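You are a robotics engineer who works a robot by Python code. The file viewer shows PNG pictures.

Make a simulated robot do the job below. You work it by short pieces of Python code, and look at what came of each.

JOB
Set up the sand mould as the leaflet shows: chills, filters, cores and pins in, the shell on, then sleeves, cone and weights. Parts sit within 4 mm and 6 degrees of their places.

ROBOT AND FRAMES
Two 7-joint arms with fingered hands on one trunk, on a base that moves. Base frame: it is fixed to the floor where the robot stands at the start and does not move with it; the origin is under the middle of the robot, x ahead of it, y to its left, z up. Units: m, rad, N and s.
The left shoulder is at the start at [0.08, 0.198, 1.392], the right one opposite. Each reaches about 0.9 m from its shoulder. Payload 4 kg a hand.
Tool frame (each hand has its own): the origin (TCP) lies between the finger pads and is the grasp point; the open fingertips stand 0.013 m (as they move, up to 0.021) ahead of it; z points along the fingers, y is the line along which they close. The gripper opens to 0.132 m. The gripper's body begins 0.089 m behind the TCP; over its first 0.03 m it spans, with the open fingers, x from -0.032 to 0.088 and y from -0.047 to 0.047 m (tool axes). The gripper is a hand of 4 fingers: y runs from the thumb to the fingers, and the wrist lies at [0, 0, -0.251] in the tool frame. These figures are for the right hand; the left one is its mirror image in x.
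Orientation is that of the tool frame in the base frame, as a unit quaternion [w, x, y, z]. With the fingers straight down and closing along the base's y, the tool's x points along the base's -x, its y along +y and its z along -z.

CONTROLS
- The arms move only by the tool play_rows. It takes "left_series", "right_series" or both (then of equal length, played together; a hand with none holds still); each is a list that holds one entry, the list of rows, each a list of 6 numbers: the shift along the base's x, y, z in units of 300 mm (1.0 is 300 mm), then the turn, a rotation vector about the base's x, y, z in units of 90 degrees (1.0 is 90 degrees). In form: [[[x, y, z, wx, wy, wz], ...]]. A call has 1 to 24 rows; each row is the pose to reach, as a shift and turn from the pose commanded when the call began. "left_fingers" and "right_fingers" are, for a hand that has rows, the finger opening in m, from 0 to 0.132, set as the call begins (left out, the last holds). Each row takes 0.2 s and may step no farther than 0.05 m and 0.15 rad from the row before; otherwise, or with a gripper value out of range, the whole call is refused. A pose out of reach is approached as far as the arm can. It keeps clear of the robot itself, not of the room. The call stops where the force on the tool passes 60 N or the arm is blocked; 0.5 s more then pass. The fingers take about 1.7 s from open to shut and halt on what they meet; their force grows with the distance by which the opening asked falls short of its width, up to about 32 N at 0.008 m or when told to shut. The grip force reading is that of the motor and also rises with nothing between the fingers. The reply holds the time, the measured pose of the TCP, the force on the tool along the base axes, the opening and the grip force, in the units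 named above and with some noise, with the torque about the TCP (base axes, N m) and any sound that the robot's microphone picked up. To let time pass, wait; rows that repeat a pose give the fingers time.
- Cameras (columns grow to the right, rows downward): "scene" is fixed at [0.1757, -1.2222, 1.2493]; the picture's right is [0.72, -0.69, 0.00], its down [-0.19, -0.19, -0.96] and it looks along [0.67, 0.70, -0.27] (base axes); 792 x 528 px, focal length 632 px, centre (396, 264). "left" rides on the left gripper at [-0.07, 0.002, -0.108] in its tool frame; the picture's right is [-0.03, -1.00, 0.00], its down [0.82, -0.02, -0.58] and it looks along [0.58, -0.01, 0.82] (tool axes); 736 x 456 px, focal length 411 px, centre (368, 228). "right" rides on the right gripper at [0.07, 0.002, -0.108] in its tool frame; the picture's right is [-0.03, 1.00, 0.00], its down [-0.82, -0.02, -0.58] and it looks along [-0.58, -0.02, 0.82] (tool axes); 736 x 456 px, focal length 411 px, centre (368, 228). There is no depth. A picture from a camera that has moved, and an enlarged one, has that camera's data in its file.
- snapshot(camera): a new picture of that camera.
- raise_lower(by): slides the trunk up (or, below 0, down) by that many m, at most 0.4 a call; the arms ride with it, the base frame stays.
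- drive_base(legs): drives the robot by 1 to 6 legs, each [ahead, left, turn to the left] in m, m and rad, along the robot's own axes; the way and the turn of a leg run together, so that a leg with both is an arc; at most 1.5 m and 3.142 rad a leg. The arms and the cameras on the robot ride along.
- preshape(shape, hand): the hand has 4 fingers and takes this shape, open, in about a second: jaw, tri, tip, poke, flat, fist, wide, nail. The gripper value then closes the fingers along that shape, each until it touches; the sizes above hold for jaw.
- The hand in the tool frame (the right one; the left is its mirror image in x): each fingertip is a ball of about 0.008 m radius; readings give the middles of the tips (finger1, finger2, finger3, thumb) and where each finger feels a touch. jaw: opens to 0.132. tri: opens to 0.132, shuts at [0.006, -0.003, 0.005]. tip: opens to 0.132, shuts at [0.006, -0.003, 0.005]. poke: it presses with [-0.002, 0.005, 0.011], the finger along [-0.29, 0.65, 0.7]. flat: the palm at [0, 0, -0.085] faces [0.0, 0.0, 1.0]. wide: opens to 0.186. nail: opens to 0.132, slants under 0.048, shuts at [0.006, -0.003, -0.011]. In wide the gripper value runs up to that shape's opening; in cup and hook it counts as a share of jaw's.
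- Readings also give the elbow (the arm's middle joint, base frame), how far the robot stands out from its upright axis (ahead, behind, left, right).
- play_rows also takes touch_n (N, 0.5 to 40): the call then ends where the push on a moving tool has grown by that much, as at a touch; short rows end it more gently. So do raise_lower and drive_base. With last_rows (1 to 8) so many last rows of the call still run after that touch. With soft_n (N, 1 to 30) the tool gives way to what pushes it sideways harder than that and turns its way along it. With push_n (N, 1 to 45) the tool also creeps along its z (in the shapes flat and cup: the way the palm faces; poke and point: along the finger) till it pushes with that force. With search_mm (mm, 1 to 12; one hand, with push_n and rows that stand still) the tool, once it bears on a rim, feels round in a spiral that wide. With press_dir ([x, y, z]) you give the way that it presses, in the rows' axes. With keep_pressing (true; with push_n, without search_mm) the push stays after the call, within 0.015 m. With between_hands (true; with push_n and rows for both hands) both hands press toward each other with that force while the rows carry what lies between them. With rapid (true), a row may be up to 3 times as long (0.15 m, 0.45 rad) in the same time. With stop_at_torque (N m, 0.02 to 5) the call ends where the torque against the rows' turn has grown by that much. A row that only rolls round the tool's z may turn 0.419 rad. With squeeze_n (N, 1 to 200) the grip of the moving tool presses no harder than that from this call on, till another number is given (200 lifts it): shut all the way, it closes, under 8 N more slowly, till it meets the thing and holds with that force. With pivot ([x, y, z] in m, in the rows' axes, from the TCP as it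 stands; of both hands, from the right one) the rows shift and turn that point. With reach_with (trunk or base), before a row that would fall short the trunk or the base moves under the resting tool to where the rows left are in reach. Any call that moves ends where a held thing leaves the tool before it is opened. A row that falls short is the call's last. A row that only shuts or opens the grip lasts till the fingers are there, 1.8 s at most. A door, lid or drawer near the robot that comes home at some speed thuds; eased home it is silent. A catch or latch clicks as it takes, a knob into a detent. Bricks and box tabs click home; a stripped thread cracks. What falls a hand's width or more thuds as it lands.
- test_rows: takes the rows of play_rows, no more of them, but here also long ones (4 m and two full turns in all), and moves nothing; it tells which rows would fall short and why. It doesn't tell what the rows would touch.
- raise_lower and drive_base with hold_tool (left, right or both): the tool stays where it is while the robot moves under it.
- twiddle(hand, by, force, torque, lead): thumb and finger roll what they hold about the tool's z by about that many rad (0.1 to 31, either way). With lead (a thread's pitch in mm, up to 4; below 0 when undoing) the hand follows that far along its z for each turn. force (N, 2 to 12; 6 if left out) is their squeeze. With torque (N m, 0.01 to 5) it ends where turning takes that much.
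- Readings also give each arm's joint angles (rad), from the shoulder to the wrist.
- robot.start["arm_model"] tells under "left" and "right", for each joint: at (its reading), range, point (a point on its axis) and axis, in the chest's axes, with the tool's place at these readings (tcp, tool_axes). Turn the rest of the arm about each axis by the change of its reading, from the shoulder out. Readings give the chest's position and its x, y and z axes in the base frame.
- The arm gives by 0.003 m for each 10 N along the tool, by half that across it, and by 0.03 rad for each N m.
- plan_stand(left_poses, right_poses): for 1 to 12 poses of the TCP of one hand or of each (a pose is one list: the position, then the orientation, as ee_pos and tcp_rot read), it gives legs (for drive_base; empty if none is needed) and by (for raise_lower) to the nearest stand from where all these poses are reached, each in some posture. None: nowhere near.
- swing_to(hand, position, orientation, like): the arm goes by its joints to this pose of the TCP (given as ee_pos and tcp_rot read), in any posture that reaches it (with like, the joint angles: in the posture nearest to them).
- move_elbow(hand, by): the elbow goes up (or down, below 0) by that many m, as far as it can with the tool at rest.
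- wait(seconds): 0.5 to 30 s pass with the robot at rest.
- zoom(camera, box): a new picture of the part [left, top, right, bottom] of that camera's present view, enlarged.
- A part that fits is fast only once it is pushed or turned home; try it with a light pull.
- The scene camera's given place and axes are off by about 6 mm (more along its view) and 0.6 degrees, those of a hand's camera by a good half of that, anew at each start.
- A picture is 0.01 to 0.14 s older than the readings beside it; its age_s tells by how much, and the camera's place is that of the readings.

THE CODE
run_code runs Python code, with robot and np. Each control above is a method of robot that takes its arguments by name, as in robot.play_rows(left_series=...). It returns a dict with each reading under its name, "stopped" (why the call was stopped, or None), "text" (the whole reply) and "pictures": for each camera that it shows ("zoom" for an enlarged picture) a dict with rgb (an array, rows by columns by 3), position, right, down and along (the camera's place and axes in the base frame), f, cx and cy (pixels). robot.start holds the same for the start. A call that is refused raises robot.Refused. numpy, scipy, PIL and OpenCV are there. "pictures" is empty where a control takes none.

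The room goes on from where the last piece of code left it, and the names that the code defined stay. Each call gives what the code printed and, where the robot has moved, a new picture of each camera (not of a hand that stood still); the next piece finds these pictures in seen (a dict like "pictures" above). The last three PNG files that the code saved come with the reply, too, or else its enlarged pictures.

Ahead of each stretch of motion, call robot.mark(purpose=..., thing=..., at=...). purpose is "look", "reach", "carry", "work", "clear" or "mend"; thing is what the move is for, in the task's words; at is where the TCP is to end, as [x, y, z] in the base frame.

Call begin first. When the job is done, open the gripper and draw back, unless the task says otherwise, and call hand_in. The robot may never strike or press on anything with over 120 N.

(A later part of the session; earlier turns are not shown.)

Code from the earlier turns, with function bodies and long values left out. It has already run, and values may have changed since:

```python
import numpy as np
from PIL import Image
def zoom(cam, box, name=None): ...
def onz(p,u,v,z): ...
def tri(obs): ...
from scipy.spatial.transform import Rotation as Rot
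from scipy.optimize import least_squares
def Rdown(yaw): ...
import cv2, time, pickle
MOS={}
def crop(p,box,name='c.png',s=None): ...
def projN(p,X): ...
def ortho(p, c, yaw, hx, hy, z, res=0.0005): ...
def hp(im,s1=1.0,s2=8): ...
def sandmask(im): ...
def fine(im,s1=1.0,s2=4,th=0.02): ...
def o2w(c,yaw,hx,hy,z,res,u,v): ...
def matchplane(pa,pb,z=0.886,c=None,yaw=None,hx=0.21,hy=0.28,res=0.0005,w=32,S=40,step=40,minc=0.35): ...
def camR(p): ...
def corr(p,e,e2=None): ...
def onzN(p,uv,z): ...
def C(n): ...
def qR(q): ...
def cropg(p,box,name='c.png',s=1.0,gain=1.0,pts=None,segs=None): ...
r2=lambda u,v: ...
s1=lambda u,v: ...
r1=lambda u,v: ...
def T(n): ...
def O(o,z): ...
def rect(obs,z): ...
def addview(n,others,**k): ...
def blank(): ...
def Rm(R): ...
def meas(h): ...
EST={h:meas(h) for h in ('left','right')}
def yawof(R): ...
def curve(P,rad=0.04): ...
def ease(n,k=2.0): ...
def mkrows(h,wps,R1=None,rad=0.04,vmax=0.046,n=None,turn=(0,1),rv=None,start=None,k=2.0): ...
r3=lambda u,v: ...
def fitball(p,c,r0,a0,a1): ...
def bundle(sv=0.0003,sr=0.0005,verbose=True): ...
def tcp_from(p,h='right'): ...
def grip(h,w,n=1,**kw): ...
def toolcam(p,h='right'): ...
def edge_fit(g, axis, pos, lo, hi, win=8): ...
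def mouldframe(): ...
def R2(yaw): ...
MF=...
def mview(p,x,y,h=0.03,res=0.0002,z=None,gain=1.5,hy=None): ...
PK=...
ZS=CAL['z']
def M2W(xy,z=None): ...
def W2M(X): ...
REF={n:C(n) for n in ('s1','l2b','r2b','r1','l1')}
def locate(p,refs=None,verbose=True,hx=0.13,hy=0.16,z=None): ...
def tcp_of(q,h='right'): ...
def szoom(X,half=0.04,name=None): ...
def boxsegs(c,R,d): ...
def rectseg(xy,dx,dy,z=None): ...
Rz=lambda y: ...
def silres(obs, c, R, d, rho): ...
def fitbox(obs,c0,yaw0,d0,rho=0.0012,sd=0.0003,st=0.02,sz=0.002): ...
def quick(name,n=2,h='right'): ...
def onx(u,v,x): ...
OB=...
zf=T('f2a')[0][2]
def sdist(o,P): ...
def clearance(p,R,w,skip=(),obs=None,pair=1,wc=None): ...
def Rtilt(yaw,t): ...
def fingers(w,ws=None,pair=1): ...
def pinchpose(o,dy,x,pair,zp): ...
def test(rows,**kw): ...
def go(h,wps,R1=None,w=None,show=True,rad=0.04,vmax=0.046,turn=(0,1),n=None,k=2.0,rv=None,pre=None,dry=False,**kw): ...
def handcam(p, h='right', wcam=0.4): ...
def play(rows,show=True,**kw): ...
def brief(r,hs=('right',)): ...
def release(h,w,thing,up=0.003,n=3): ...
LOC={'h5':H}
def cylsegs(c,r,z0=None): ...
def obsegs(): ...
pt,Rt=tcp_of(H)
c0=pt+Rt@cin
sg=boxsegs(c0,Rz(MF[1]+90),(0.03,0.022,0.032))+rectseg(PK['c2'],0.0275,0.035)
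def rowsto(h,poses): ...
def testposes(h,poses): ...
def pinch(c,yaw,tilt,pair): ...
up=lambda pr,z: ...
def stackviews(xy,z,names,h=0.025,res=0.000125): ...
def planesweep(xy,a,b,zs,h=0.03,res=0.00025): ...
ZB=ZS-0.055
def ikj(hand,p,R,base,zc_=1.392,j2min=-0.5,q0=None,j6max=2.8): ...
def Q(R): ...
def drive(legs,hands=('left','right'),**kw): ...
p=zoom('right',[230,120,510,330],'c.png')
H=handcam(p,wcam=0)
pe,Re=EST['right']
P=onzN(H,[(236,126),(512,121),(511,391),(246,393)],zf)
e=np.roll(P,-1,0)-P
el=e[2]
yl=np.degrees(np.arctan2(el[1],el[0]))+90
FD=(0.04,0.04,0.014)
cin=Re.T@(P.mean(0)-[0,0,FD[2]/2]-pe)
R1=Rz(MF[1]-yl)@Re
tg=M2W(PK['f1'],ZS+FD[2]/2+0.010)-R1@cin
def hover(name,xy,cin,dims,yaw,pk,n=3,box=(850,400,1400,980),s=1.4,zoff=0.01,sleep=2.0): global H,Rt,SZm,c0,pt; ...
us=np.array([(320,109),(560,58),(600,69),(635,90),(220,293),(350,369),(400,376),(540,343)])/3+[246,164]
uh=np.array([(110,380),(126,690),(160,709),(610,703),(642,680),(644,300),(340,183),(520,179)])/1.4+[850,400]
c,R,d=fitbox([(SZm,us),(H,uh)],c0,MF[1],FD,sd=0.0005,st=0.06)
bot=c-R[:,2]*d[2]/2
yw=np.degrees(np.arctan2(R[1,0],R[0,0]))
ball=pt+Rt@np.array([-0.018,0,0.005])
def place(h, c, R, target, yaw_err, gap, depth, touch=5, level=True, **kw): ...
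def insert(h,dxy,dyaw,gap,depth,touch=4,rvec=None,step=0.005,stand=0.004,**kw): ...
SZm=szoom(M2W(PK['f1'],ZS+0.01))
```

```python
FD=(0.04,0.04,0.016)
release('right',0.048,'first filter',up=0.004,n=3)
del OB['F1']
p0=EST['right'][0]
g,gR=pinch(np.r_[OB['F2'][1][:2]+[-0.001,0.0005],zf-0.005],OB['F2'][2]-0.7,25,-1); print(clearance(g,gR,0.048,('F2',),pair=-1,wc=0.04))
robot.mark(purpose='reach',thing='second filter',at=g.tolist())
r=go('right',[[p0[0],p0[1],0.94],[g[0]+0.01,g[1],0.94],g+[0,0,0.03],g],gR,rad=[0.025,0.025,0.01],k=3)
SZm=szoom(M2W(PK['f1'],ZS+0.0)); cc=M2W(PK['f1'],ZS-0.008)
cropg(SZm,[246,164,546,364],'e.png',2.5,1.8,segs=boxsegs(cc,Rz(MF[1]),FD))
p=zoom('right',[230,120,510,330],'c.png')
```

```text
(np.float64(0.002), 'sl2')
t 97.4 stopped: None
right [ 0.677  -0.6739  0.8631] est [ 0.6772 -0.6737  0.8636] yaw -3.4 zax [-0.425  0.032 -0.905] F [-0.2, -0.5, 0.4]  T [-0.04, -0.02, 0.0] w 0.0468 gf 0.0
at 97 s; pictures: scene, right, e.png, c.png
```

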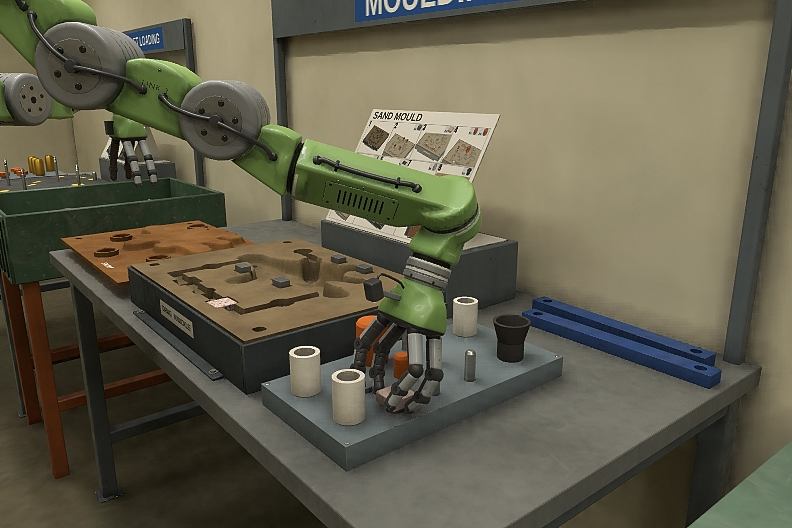

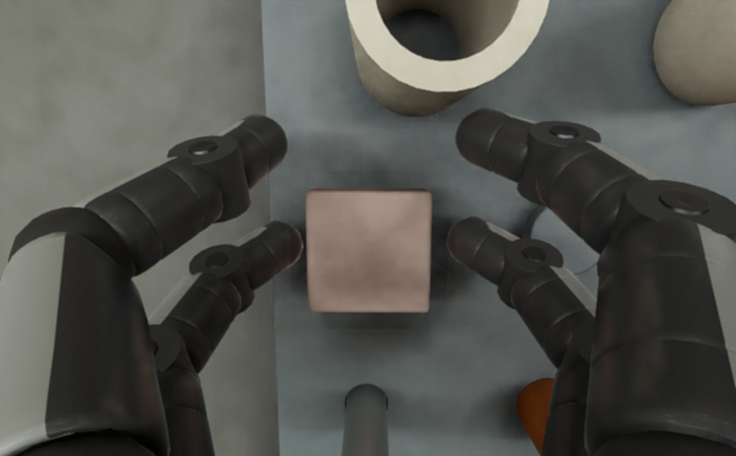

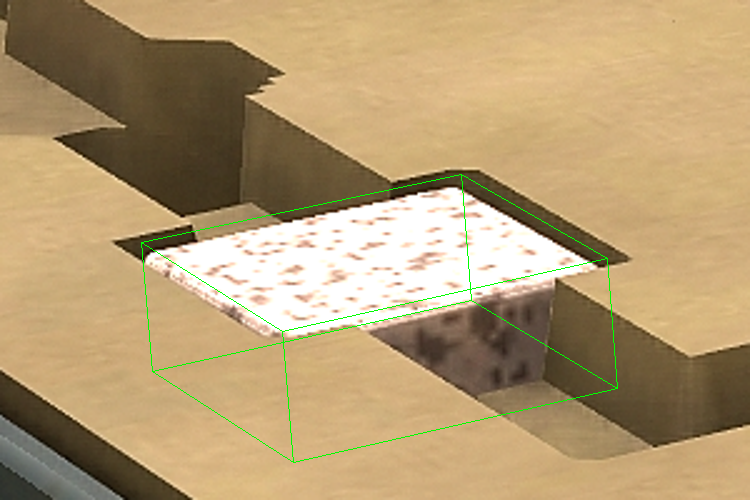

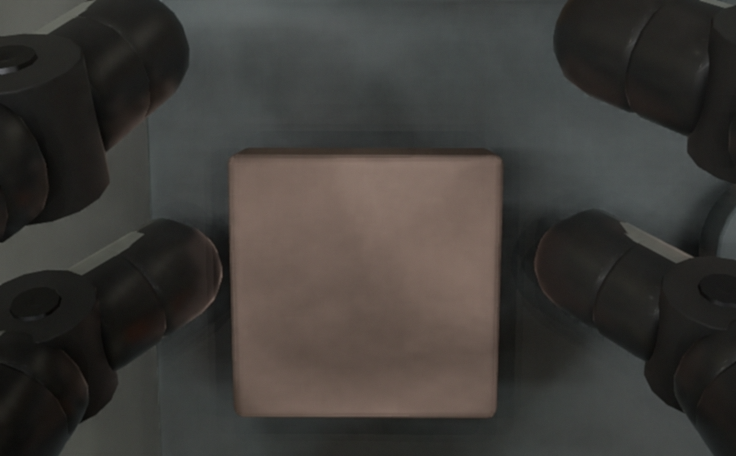

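```python
r=grip('right',0.0,n=2,squeeze_n=10)
p=zoom('right',[230,120,510,330],'c.png')
```

```text
t 103.4 stopped: None
right [ 0.6773 -0.6738  0.8633] est [ 0.6772 -0.6737  0.8635] yaw -3.4 zax [-0.425  0.032 -0.905] F [-0.8, 1.1, -0.6] [0.11, 0.15, -0.06] T [-0.01, 0.04, 0.01] w 0.0105 gf 9.9
 touch [None, [-0.0178, 0.0202, 0.005], [-0.0186, -0.0204, 0.0046], None]
[[0.0178, 0.0075, 0.004], [-0.0183, 0.0254, 0.0046], [-0.0185, -0.0254, 0.0044], [0.0179, -0.0046, 0.0046]]
at 103 s; pictures: scene, right, c.png
```

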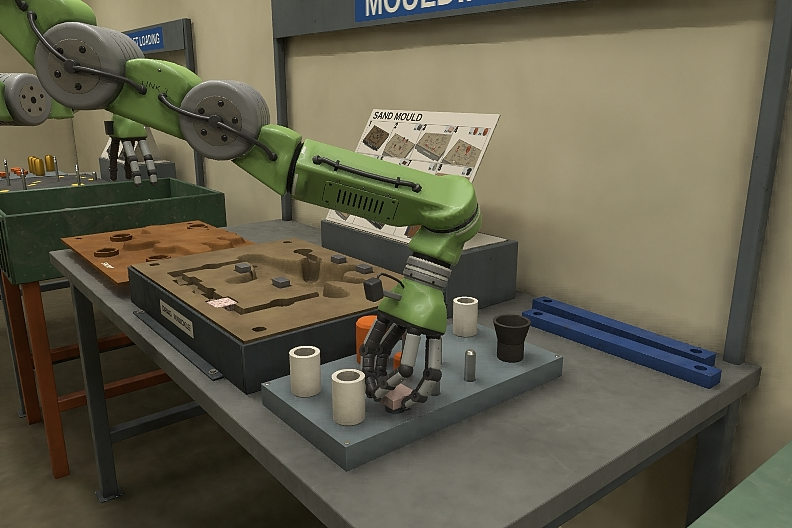

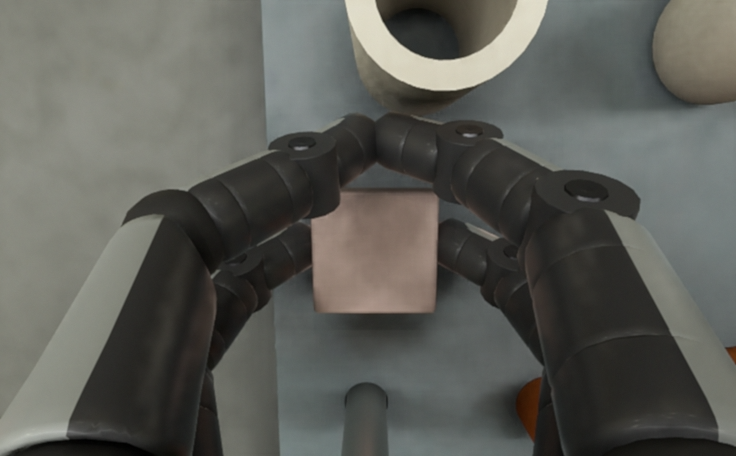

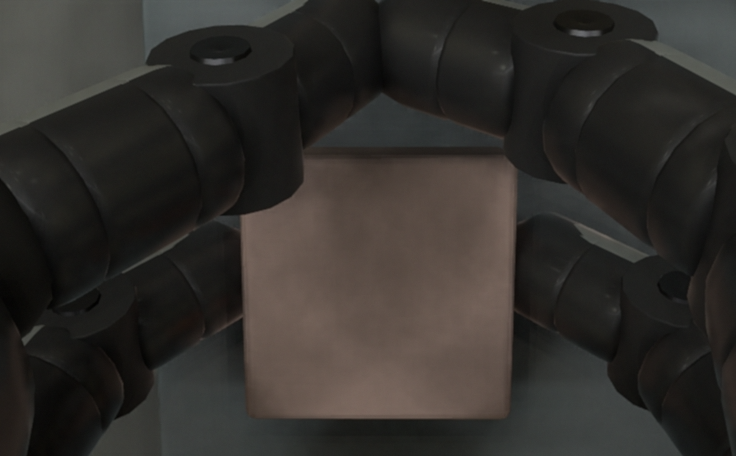

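```python
H=handcam(p,wcam=0); pe,Re=EST['right']
P=onzN(H,[(239,153),(517,154),(510,419),(247,418)],zf); e=np.roll(P,-1,0)-P; print(P.mean(0),np.linalg.norm(e,axis=1))
el=e[2]; yl=np.degrees(np.arctan2(el[1],el[0]))+90; print(yl)
cin=Re.T@(P.mean(0)-[0,0,FD[2]/2]-pe); R1=Rz(MF[1]-yl)@Re
tg=M2W(PK['f2'],ZS+FD[2]/2+0.010)-R1@cin+[-0.001,0.001,0]; print(cin,tg)
robot.mark(purpose='carry',thing='second filter',at=tg.tolist())
r=go('right',[[pe[0],pe[1],0.94],[tg[0],tg[1],0.94],tg],R1,rad=[0.025,0.03],pre=[[0,0,0.005]],k=3)
hover('h12',PK['f2'],cin,FD,MF[1],(0.045,0.045),box=(850,450,1400,1030))
```

```text
[ 0.6938 -0.6743  0.8571] [0.0402 0.0403 0.04   0.0404]
-4.614795989352331
[-0.0211  0.0003  0.006 ] [ 0.6651 -0.0981  0.9178]
t 108.1 stopped: None
right [ 0.6658 -0.0985  0.9182] est [ 0.6653 -0.0982  0.918 ] yaw -3.5 zax [-0.423  0.03  -0.906] F [-0.1, 0.8, -0.6]  T [-0.02, -0.01, 0.02] w 0.0105 gf 9.2
 touch [None, [-0.0188, 0.0209, 0.0055], [-0.019, -0.0203, 0.0059], None]
locate n 16 corr [-1.8 -1.  -1.   0.1  0.5 -2.4] rms 8e-05
[ 0.6642 -0.1002  0.9185] -3.45021844447734 [-0.4244  0.0312 -0.9049]
guess offset [-0.0018 -0.0012] 0.010642137256405393
at 112 s; pictures: scene, right, d.png, c.png
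```

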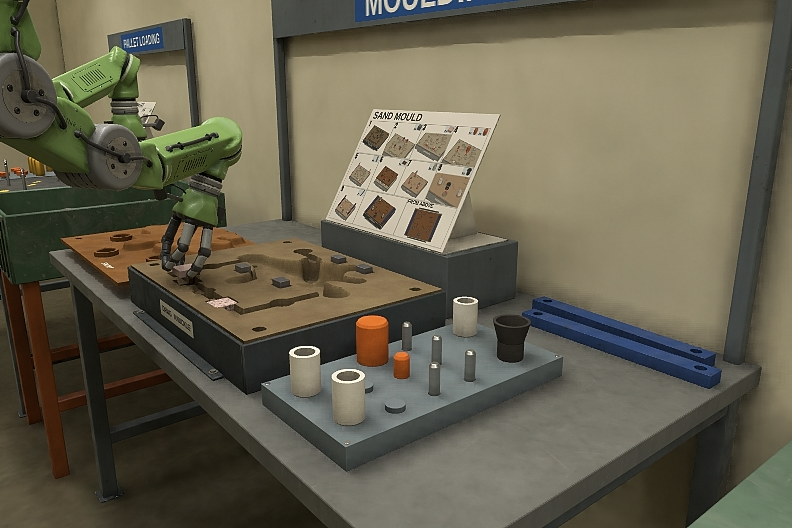

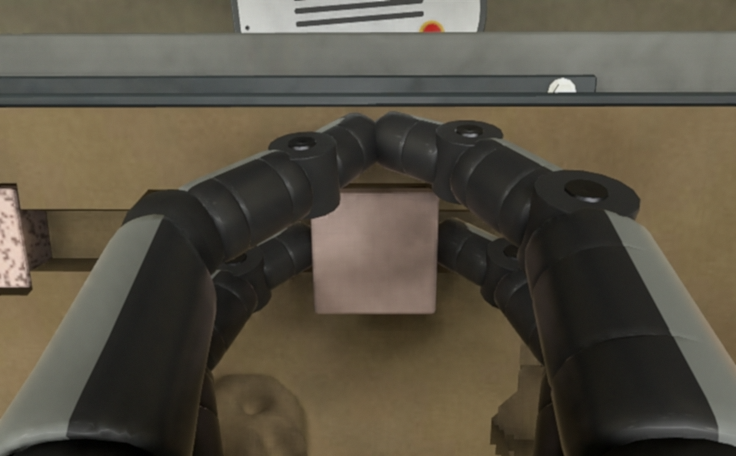

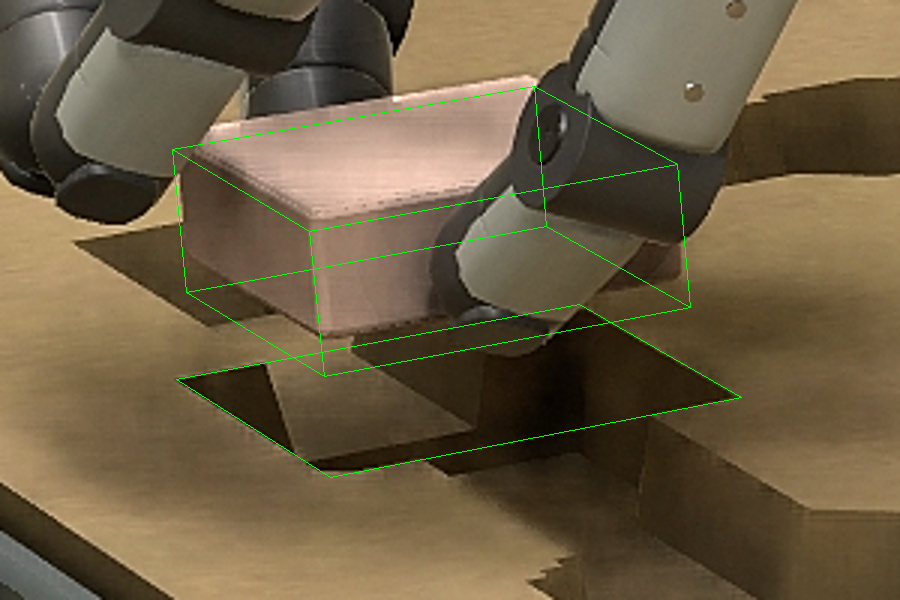

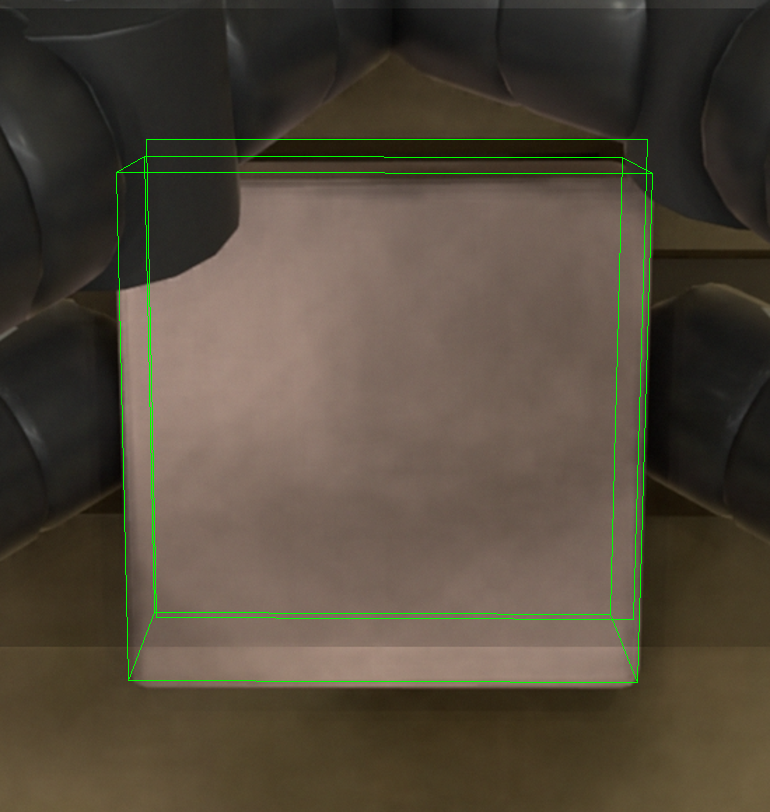

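```python
us=np.array([(225,126),(510,77),(179,190),(210,268),(305,329),(350,336),(440,320),(650,287),(682,260)])/3+[246,164]
uh=np.array([(118,310),(127,670),(170,687),(600,688),(638,670),(651,220),(280,160),(590,160)])/1.4+[850,450]
c,R,d=fitbox([(SZm,us),(H,uh)],c0,MF[1],(0.04,0.04,0.014),sd=0.0005,st=0.06,sz=0.004)
bot=c-R[:,2]*d[2]/2; yw=np.degrees(np.arctan2(R[1,0],R[0,0])); print('bottom in mould',W2M(bot)-PK['f2'],bot[2]-ZS)
ball=pt+Rt@np.array([-0.018,0,0.005]); print('ball over bottom',ball[2]-bot[2], W2M(ball)-W2M(c))
EST['right']=(pt,Rt)
robot.mark(purpose='carry',thing='second filter',at=(pt-[0,0,bot[2]-ZS+0.008]).tolist())
r=place('right',bot,R,M2W(PK['f2']),MF[1]-yw,bot[2]-ZS,0.008,touch=4,level=False)
SZm=szoom(M2W(PK['f2'],ZS+0.01)); cropg(SZm,[246,164,546,364],'e.png',2.5,1.8);
```

```text
box c [ 0.6809 -0.1008  0.9067] yaw -4.6 tilt [0.9 0.7] d [0.0402 0.0401 0.0142] res 7e-05
bottom in mould [-0.0018 -0.0011] 0.014206655438205762
ball over bottom 0.006660763791405344 [-0.0025 -0.0003]
t 113.4 stopped: None
right [ 0.6677 -0.0966  0.8963] est [ 0.6666 -0.0984  0.8963] yaw -3.5 zax [-0.425  0.03  -0.905] F [-0.6, -1.0, 0.1]  T [-0.01, -0.01, -0.01] w 0.0105 gf 10.1
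 touch [None, [-0.0184, 0.0204, 0.0054], [-0.0194, -0.0194, 0.0046], None]
went down 0.0222 of 0.0222 gap 0.0142
at 113 s; pictures: scene, right, e.png
```

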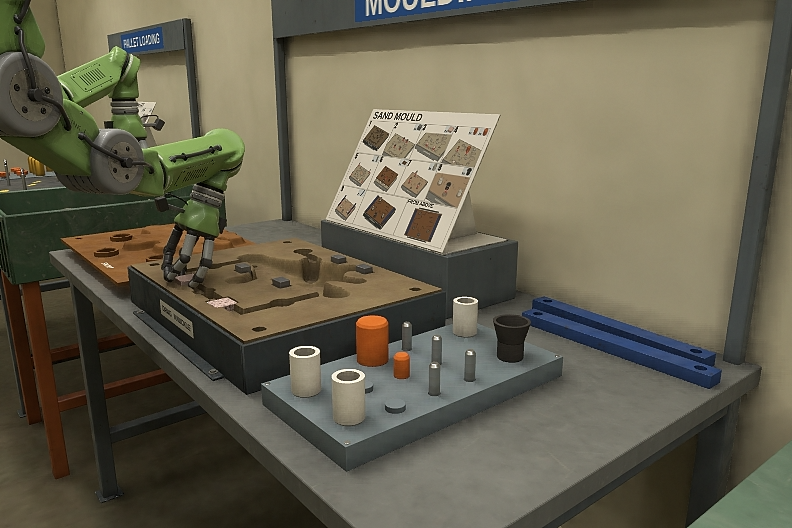

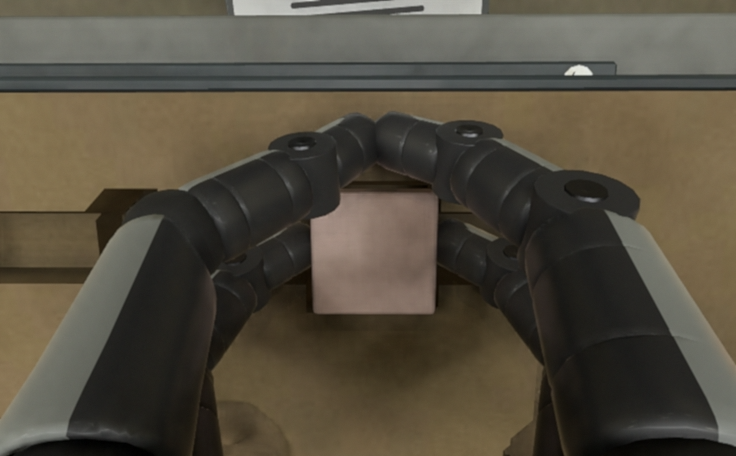

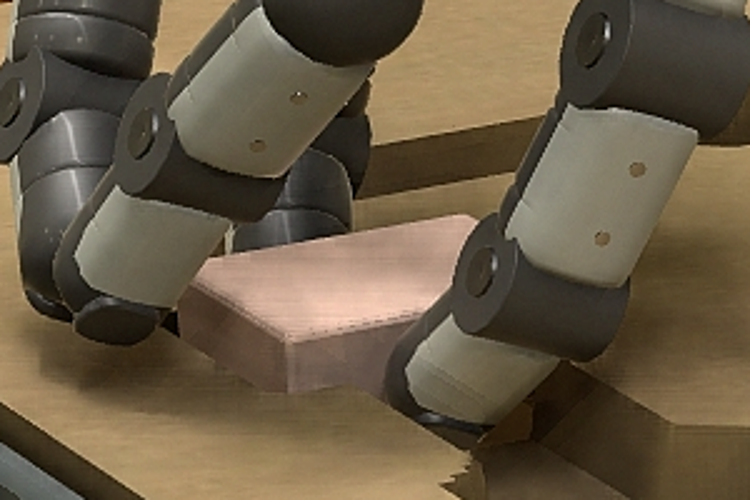

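```python
release('right',0.048,'second filter',up=0.004,n=3)
del OB['F2']
p0=EST['right'][0]
g=OB['bcore'][1]+[0,-0.0005,-0.0065]; gR=Rdown(-5); print(g,clearance(g,gR,0.056,('bcore',),wc=0.039))
robot.mark(purpose='reach',thing='big core',at=g.tolist())
r=go('right',[[p0[0],p0[1],0.945],[g[0],g[1],0.95],g],gR,rad=[0.025,0.03],k=3,w=0.058,turn=(0.05,0.85))
SZm=szoom(M2W(PK['f2'],ZS+0.0)); cc=M2W(PK['f2'],ZS-0.008)
cropg(SZm,[246,164,546,364],'e.png',2,1.8,segs=boxsegs(cc,Rz(MF[1]),(0.04,0.04,0.014)))
p=zoom('right',[200,80,540,330]); H=handcam(p)
cropg(H,[0,0,736,456],'c.png',1,1.2,segs=cylsegs(OB['bcore'][1],0.021)+cylsegs(OB['bcore'][1]-[0,0,0.005],0.025));
```

```text
[ 0.7712 -0.5396  0.8939] (np.float64(0.0256), 'score')
t 118.4 stopped: None
right [ 0.7719 -0.5399  0.8929] est [ 0.7714 -0.5397  0.8936] yaw -4.9 zax [-0.004  0.    -1.   ] F [-0.2, -0.3, 0.1]  T [0.06, -0.01, 0.0] w 0.0576 gf 0.0
at 118 s; pictures: scene, right, e.png, c.png
```

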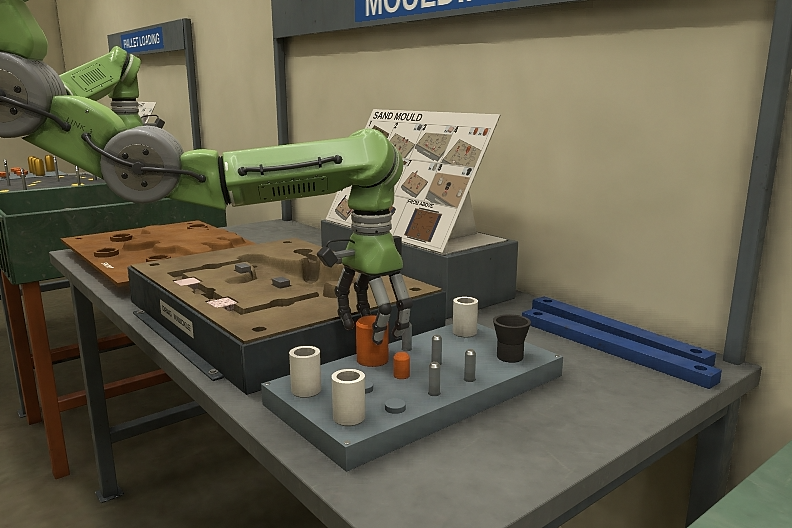

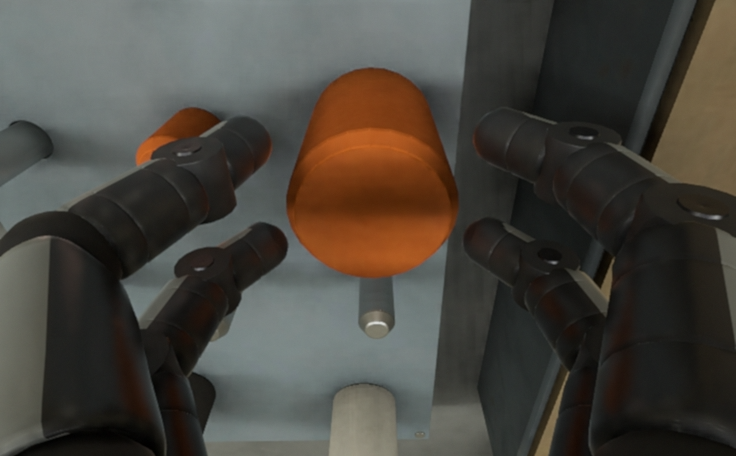

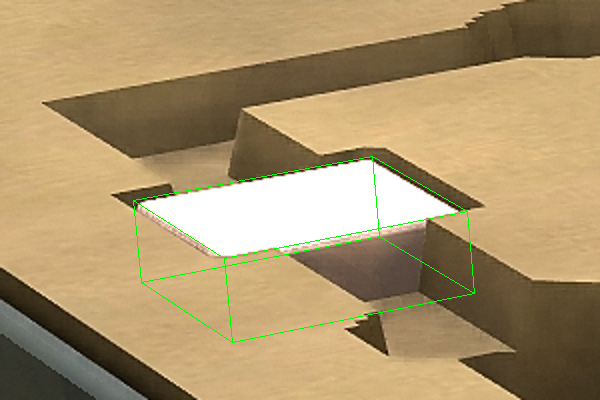

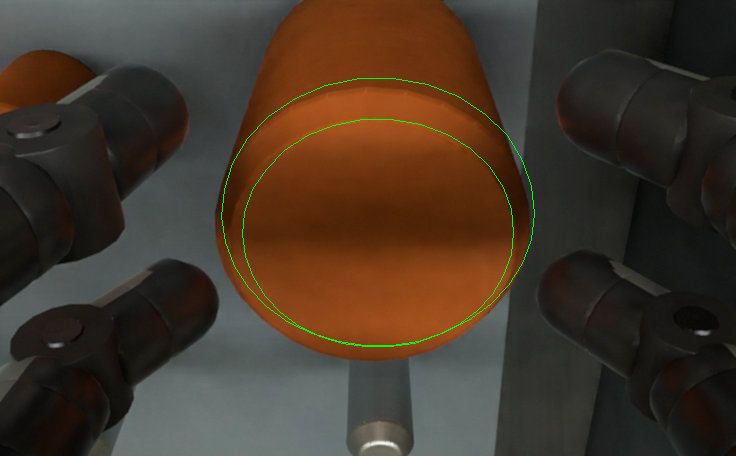

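```python
r=grip('right',0.0,n=2,squeeze_n=14)
assert all(t is not None for t in r['right_touch'])
pe,Re=EST['right']
tg=M2W(PK['big'],0.9004+0.016+0.012-0.003-0.0068)+[-0.001,0.001,0]; print(tg)
robot.mark(purpose='carry',thing='big core',at=tg.tolist())
r=go('right',[[pe[0],pe[1],0.99],[tg[0],tg[1],0.99],tg+[0,0,0.012]],Re,rad=[0.02,0.025],pre=[[0,0,0.005],[0,0,0.018]],k=3)
time.sleep(2)
H=locate(quick('h13',3),hx=0.17,hy=0.2); LOC['h13']=H; pt,Rt=tcp_of(H); print(pt,yawof(Rt),Rt[:,2])
SZm=szoom(M2W(PK['big'],ZS+0.005))
ctop=pt+Rt@np.array([-0.001,-0.0005,-0.0068])
sg=cylsegs(ctop,0.022)+cylsegs(ctop-[0,0,0.005],0.025,ctop[2]-0.067)+cylsegs(ctop-[0,0,0.083],0.017)+cylsegs(M2W(PK['big'],ZB),0.018)
cropg(SZm,[246,114,546,414],'d.png',2.6,1.5,segs=sg); cropg(H,[780,100,1460,880],'c.png',1,1.5,segs=sg);
```

```text
t 120.8 stopped: None
right [ 0.7719 -0.54    0.8921] est [ 0.7715 -0.5398  0.8931] yaw -4.9 zax [-0.004  0.    -1.   ] F [0.6, -0.2, -0.4] [-0.07, -0.01, 0.02] T [-0.02, -0.01, 0.0] w 0.0343 gf 12.6
 touch [[0.0151, 0.0186, 0.0057], [-0.0148, 0.0182, 0.0049], [-0.0161, -0.0191, 0.005], [0.0162, -0.0192, 0.0046]]
[[0.0184, 0.0223, 0.0051], [-0.0179, 0.0225, 0.0048], [-0.0182, -0.0244, 0.0052], [0.0194, -0.0252, 0.0051]]
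[ 0.8996 -0.1968  0.9186]
t 125.3 stopped: None
right [ 0.8984 -0.1933  0.9316] est [ 0.8992 -0.1958  0.9309] yaw -4.9 zax [-0.004 -0.002 -1.   ] F [0.1, 0.8, -3.2]  T [-0.01, 0.01, -0.02] w 0.033 gf 14.5
 touch [[0.0166, 0.0193, 0.005], [-0.016, 0.0175, 0.0052], [-0.0162, -0.0202, 0.0058], [0.0151, -0.0204, 0.0049]]
Traceback (most recent call last):
  File "code78", line 9, in <module>
    H=locate(quick('h13',3),hx=0.17,hy=0.2); LOC['h13']=H; pt,Rt=tcp_of(H); print(pt,yawof(Rt),Rt[:,2])
  File "code34", line 10, in locate
    s=least_squares(f,np.zeros(6),x_scale=0.001,loss='soft_l1')
  File "code34", line 9, in f
    def f(e): return np.r_[((onzN(corr(q,np.zeros(6),e),U,z)-X)[:,:2]/0.0002).ravel()*min(1,(40/len(U))**0.5),e[:3]/0.0012,e[3:]/0.002]
                             ~~~~^^^^^^^^^^^^^^^^^^^^^^^^^^^
  File "code15", line 12, in onzN
    d=np.array(p['along'])+np.outer((uv[:,0]-p['cx'])/p['f'],p['right'])+np.outer((uv[:,1]-p['cy'])/p['f'],p['down'])
                                     ~~^^^^^
IndexError: too many indices for array: array is 1-dimensional, but 2 were indexed
at 125 s; pictures: scene, right, 385_zoom.png, 386_zoom.png, 387_zoom.png
```

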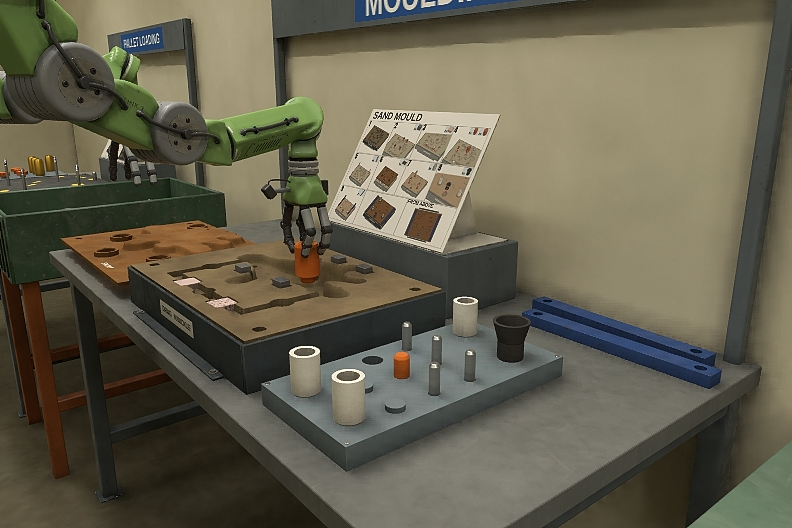

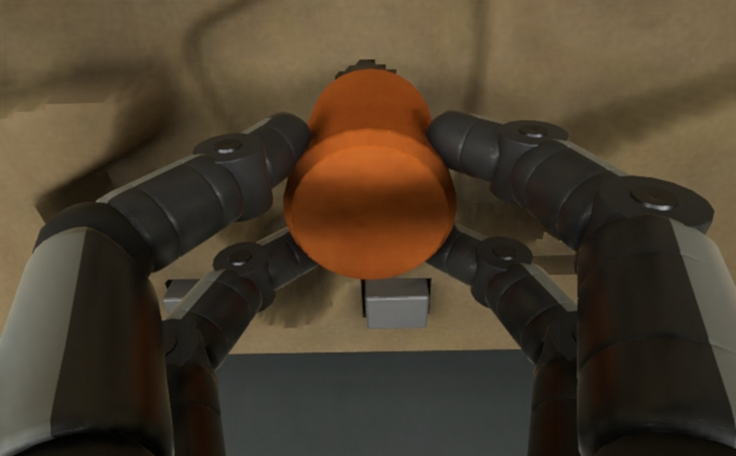

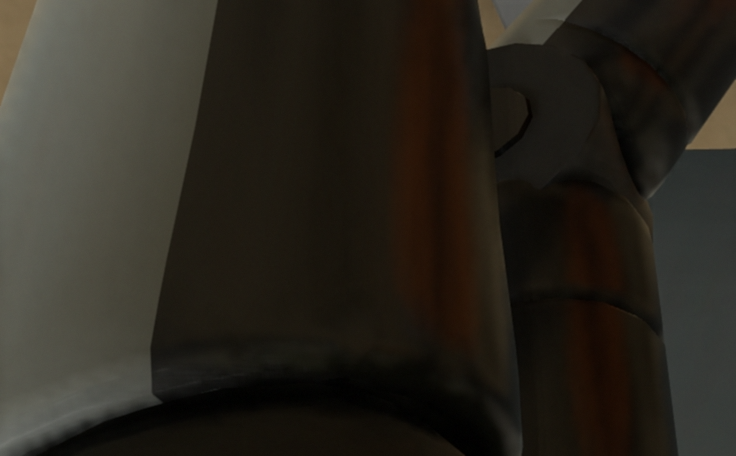

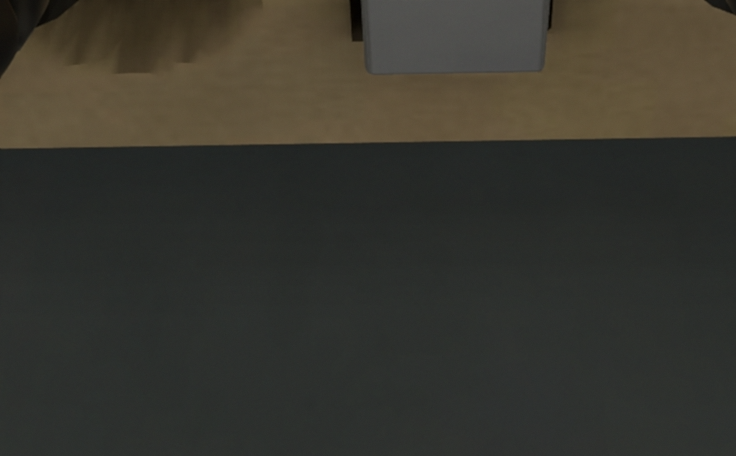

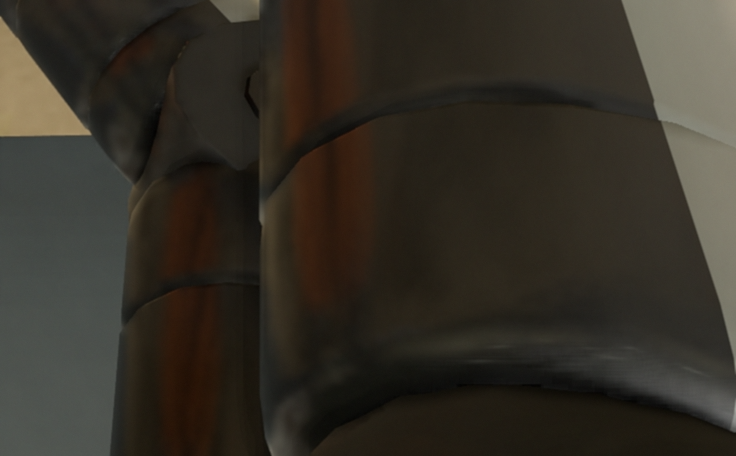

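```python
from scipy.spatial import ConvexHull
def locate(p,planes=None,verbose=True,hx=0.13,hy=0.16):
    q=handcam(p,p['cam'],0.5); U=[];X=[]
    for z,refs in (planes or [(ZS,list(REF.values()))]):
        c=onz(q,q['cx'],q['cy']*0.7,z)[:2]
        for rf in refs:
            for x in matchplane(q,rf,z=z,c=c,yaw=MF[1],hx=hx,hy=hy,w=20,S=14,step=16,minc=0.5): U.append(x[0]); X.append(x[4])
    if len(U)<2: print('locate: no matches'); return q
    U=np.array(U); X=np.array(X)
    def g(e):
        o=corr(q,np.zeros(6),e); d=np.array(o['along'])+np.outer((U[:,0]-o['cx'])/o['f'],o['right'])+np.outer((U[:,1]-o['cy'])/o['f'],o['down'])
        return (o['position']+d*((X[:,2]-o['position'][2])/d[:,2])[:,None]-X)[:,:2]
    f=lambda e: np.r_[(g(e)/0.0002).ravel()*min(1,(40/len(U))**0.5),e[:3]/0.0012,e[3:]/0.002]
    s=least_squares(f,np.zeros(6),x_scale=0.001,loss='soft_l1'); s=least_squares(f,s.x,x_scale=0.001,loss='cauchy')
    if verbose: print('locate n',len(U),'corr',(s.x*1000).round(1),'med',np.median(np.linalg.norm(g(s.x),axis=1)).round(5))
    return corr(q,np.zeros(6),s.x)
def revpts(top,ax,prof,n=48):
    e1=np.cross(ax,[0,1,0]); e1/=np.linalg.norm(e1); e2=np.cross(ax,e1); a=np.linspace(0,2*np.pi,n,endpoint=False)
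    ring=np.outer(np.cos(a),e1)+np.outer(np.sin(a),e2)
    return np.vstack([top-ax*d+r*ring for r,d in prof])
def outline(cam,V,step=8):
    P=projN(cam,V); h=ConvexHull(P); Pv=P[h.vertices]; Pv=np.vstack([Pv,Pv[:1]])
    s=np.r_[0,np.cumsum(np.linalg.norm(np.diff(Pv,axis=0),axis=1))]; t=np.arange(0,s[-1],step)
    Q_=np.stack([np.interp(t,s,Pv[:,i]) for i in range(2)],1); N=h.equations[np.argmax(Q_@h.equations[:,:2].T+h.equations[:,2],1),:2]
    return Q_,N
def edgepts(cam,V,ok,win,step):
    Q_,N=outline(cam,V,step); img=cv2.GaussianBlur(cam['rgb'].astype(np.float32),(0,0),0.8)
    t=np.arange(-win-4,win+4.01,0.5); G=(Q_[:,None,:]+t[None,:,None]*N[:,None,:]-0.5).astype(np.float32)
    pr=cv2.remap(img,G[...,0],G[...,1],cv2.INTER_LINEAR); out=[]
    for i in range(len(Q_)):
        d=np.linalg.norm(pr[i,2:]-pr[i,:-2],axis=1); best=None
        for k in range(8,len(t)-10):
            if d[k]>=d[k-1] and d[k]>d[k+1] and d[k]>3 and ok(pr[i,k-6:k-3].mean(0),pr[i,k+6:k+9].mean(0)) and (best is None or d[k]>d[best]): best=k
        if best is not None: out.append(Q_[i]+t[best+1]*N[i])
    return np.array(out).reshape(-1,2)
def fitrev(cams,top0,prof,ok,ax0=np.array([0,0,1.]),st=0.03,sz=0.0015,sr=0.0003,extra=None,wins=None):
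    def un(x): 
        ax=Rot.from_rotvec([x[3],x[4],0]).apply(ax0); return top0+x[:3],ax,[(r+x[5],d) for r,d in prof]
    x=np.zeros(6)
    for it,wm in enumerate(wins or (0.004,0.002,0.001)):
        V=revpts(*un(x)); obs=[]
        for cam in cams:
            sc=cam['f']/((top0-cam['position'])@cam['along']); obs.append((cam,edgepts(cam,V,ok,max(2,int(wm*sc)),max(2,0.0012*sc)),sc))
        if extra: obs+=[(cam,np.array(uv),cam['f']/((top0-cam['position'])@cam['along'])) for cam,uv in extra]
        def f(x):
            V=revpts(*un(x)); out=[]
            for cam,uv,sc in obs:
                if len(uv)==0: continue
                h=ConvexHull(projN(cam,V)); out.append((uv@h.equations[:,:2].T+h.equations[:,2]).max(1)/sc/0.0002*min(1,(25/len(uv))**0.5))
            return np.concatenate(out+[x[:2]/0.01,[x[2]/sz],x[3:5]/st,[x[5]/sr]])
        x=least_squares(f,x,x_scale=0.001,loss='cauchy' if it else 'soft_l1').x
    top,ax,pf=un(x); print('rev top',top,'ax',ax.round(3),'dr',x[5].round(4),'n',[len(o[1]) for o in obs],'res',np.median(np.abs(f(x))).round(2))
    return top,ax,obs
def showrev(cam,top,ax,prof,uv,margin=40,H_=600,gain=1.4,segs=None):
    from PIL import ImageDraw
    V=revpts(top,ax,prof); P=projN(cam,V); allp=P if segs is None else np.vstack([P]+[projN(cam,np.array(s)) for s in segs])
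    l,t=np.maximum(allp.min(0)-margin,0).astype(int); r_,b=(allp.max(0)+margin).astype(int); s=H_/(b-t)
    im=cropg(cam,[l,t,r_,b],None,s,gain,segs=segs); d=ImageDraw.Draw(im)
    Pv=P[ConvexHull(P).vertices]; d.line([tuple(x) for x in (np.vstack([Pv,Pv[:1]])-[l,t])*s],fill=(0,255,255))
    for u,v in (uv-[l,t])*s: d.ellipse([u-1.5,v-1.5,u+1.5,v+1.5],fill=(255,0,255))
    return np.array(im)
def hcat(ims,name='c.png'):
    h=max(i.shape[0] for i in ims); Image.fromarray(np.hstack([np.pad(i,((0,h-i.shape[0]),(0,4),(0,0))) for i in ims])).save(name)
isor=lambda c: c[0]>1.7*c[1] and c[0]>40
issand=lambda c: c[0]>25 and 1.08*c[1]<c[0]<1.5*c[1] and c[1]>1.12*c[2]
ok_or=lambda i,o: isor(i) and not isor(o) and (issand(o) or (o[2]>=0.95*o[0] and o[1]>55))
H=locate(MOS['h13'],[(ZB,[LOC['l2b'],LOC['h9'],LOC['h5']]),(ZS,list(REF.values()))]); LOC['h13']=H; pt,Rt=tcp_of(H); print(pt)
SZm=szoom(M2W(PK['big'],ZS+0.005))
BIG=[(0.022,0),(0.025,0.005),(0.025,0.067)]
top,ax,obs=fitrev([H,SZm],pt+Rt@np.array([-0.001,-0.0005,-0.0068]),BIG,ok_or)
hole=cylsegs(M2W(PK['big'],ZB),0.018)
hcat([showrev(o[0],top,ax,BIG,o[1],segs=hole+cylsegs(top-ax*0.083,0.017)) for o in obs])
print('offset at stem end',W2M(top-ax*0.083)-PK['big'],(top-ax*0.083)[2]-ZB)
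```

```text
locate n 9 corr [-0.3 -0.1 -0.3  0.1  0.2 -0.4] med 0.00015
[ 0.8997 -0.1951  0.9304]
rev top [ 0.8983 -0.1957  0.9408] ax [-0.015 -0.003  1.   ] dr -0.0001 n [88, 95] res 0.25
offset at stem end [-0.0012  0.0022] 0.027371112003912734
at 125 s; pictures: c.png
```

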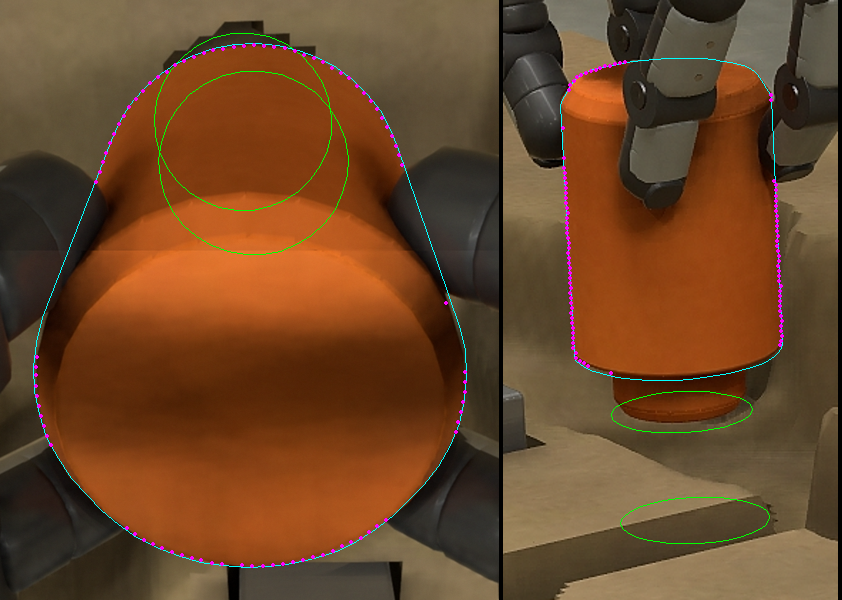

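```python
def axR(ax): return Rot.align_vectors([ax],[[0,0,1]])[0].as_matrix()
EST['right']=(pt,Rt); tip=top-ax*0.0805
robot.mark(purpose='carry',thing='big core',at=(pt-[0,0,0.044]).tolist())
r=place('right',tip,axR(ax),M2W(PK['big']),0,tip[2]-ZB,0.0155,touch=6)
SZm=szoom(M2W(PK['big'],ZS+0.005)); seat=M2W(PK['big'],ZB+0.0665)
hcat([showrev(SZm,seat,np.array([0,0,1.]),BIG,np.zeros((0,2)),H_=450)])
```

```text
t 127.6 stopped: None
right [ 0.9008 -0.197   0.8891] est [ 0.9008 -0.197   0.8891] yaw -5.0 zax [-0.014 -0.001 -1.   ] F [-0.2, 1.9, 3.3]  T [0.01, -0.03, -0.01] w 0.0328 gf 14.3
 touch [[0.0166, 0.0191, 0.0044], [-0.0156, 0.0182, 0.0054], [-0.016, -0.0188, 0.0056], [0.0167, -0.0195, 0.0048]]
went down 0.0413 of 0.0454 gap 0.0299
at 128 s; pictures: scene, right, c.png
```

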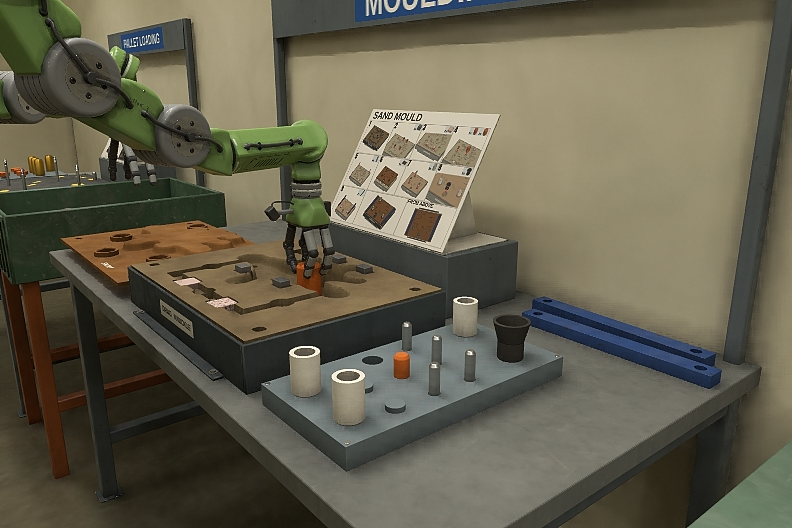

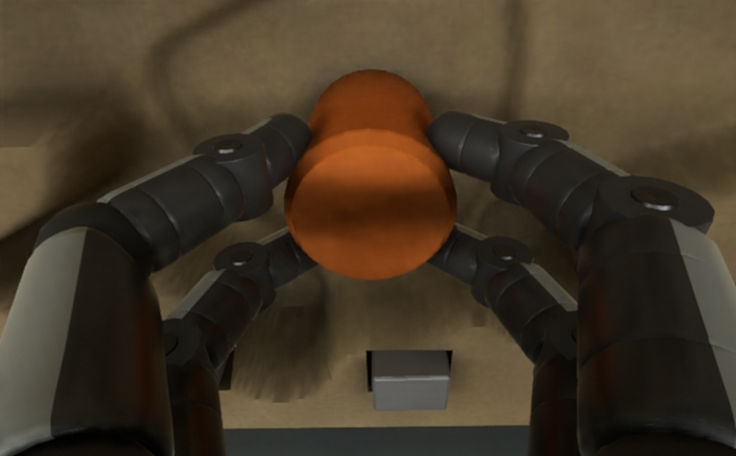

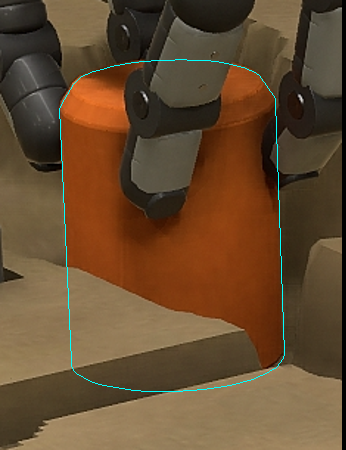

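```python
release('right',0.052,'big core',up=0.004,n=3)
del OB['bcore']; OB['score']=('c',OB['score'][1],0.011)
p0=EST['right'][0]
g,gR=pinch(OB['score'][1]+[0.0005,-0.0005,-0.009],0,20,1); print(g,clearance(g,gR,0.036,('score',),wc=0.022))
robot.mark(purpose='reach',thing='small core',at=g.tolist())
r=go('right',[[p0[0],p0[1],0.95],[g[0],g[1],0.95],g+[0,0,0.03]],gR,rad=[0.025,0.03],k=3,turn=(0.1,0.9))
time.sleep(1)
SZm=szoom(M2W(PK['big'],ZS+0.005)); a1=showrev(SZm,seat,np.array([0,0,1.]),BIG,np.zeros((0,2)),H_=400)
SM=[(0.008,0),(0.011,0.004),(0.011,0.036)]
H=handcam(zoom('right',[250,20,490,200]),wcam=0)
ok_t=lambda i,o: isor(i) and not isor(o) and o[1]>45
top,ax,obs=fitrev([H],OB['score'][1],SM,ok_t,st=0.003,sz=0.0003)
hcat([a1,showrev(H,top,ax,SM,obs[0][1],H_=400)])
```

```text
[ 0.7816 -0.6117  0.8707] (np.float64(0.0126), 'pinC')
t 132.6 stopped: None
right [ 0.7808 -0.6124  0.9012] est [ 0.7813 -0.6119  0.9009] yaw 0.0 zax [ 0.344  0.002 -0.939] F [0.5, -0.3, 0.1]  T [0.0, 0.0, -0.01] w 0.0518 gf 0.0
rev top [ 0.7657 -0.6119  0.8693] ax [0.    0.001 1.   ] dr 0.0008 n [55] res 0.22
at 133 s; pictures: scene, right, c.png
```

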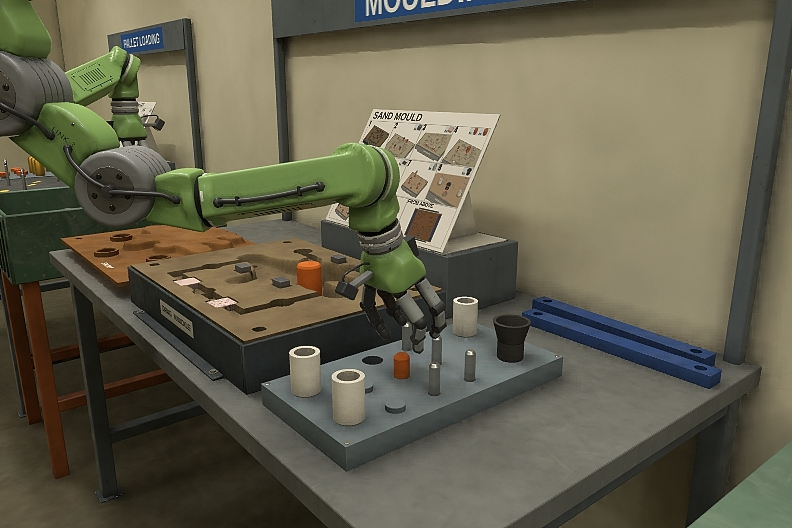

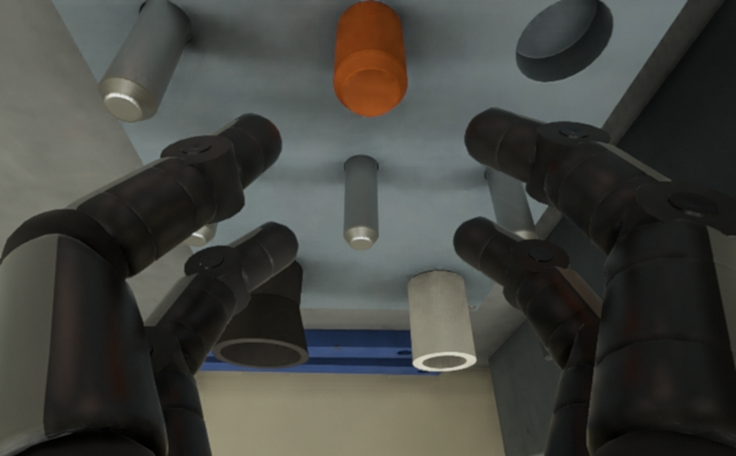

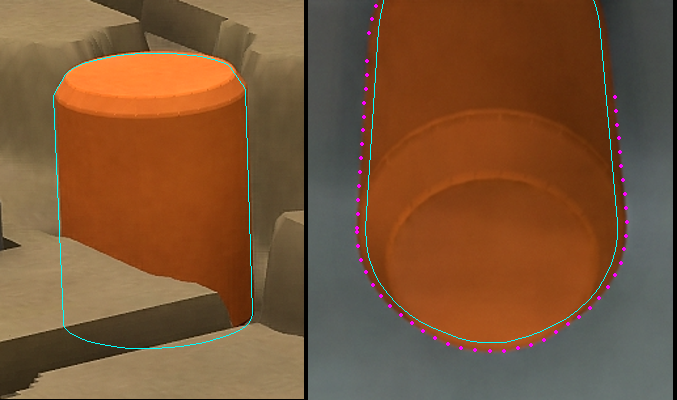

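```python
SM=[(0.009,0),(0.012,0.004),(0.012,0.036)]
g,gR=pinch(top+[0,0,-0.009],0,20,1)
r=go('right',[g],gR,vmax=0.013,w=0.034)
r=grip('right',0.0,n=2,squeeze_n=12)
p=zoom('right',[250,60,490,240],'c.png')
```

```text
t 133.9 stopped: None
right [ 0.7792 -0.6136  0.8707] est [ 0.7805 -0.6124  0.8707] yaw 0.0 zax [ 0.344  0.002 -0.939] F [0.5, -0.4, -0.3]  T [0.04, -0.03, 0.01] w 0.0346 gf 0.0
t 135.2 stopped: None
right [ 0.7792 -0.6134  0.8706] est [ 0.7801 -0.6127  0.8707] yaw 0.0 zax [ 0.344  0.002 -0.939] F [0.0, -0.4, -0.1] [-0.25, -0.06, 0.13] T [0.01, 0.0, -0.01] w 0.0175 gf 0.1
[[0.0184, 0.0206, 0.0044], [-0.0177, 0.0132, 0.0051], [-0.0184, -0.0102, 0.0045], [0.0187, -0.0182, 0.0053]]
at 135 s; pictures: scene, right, c.png
```

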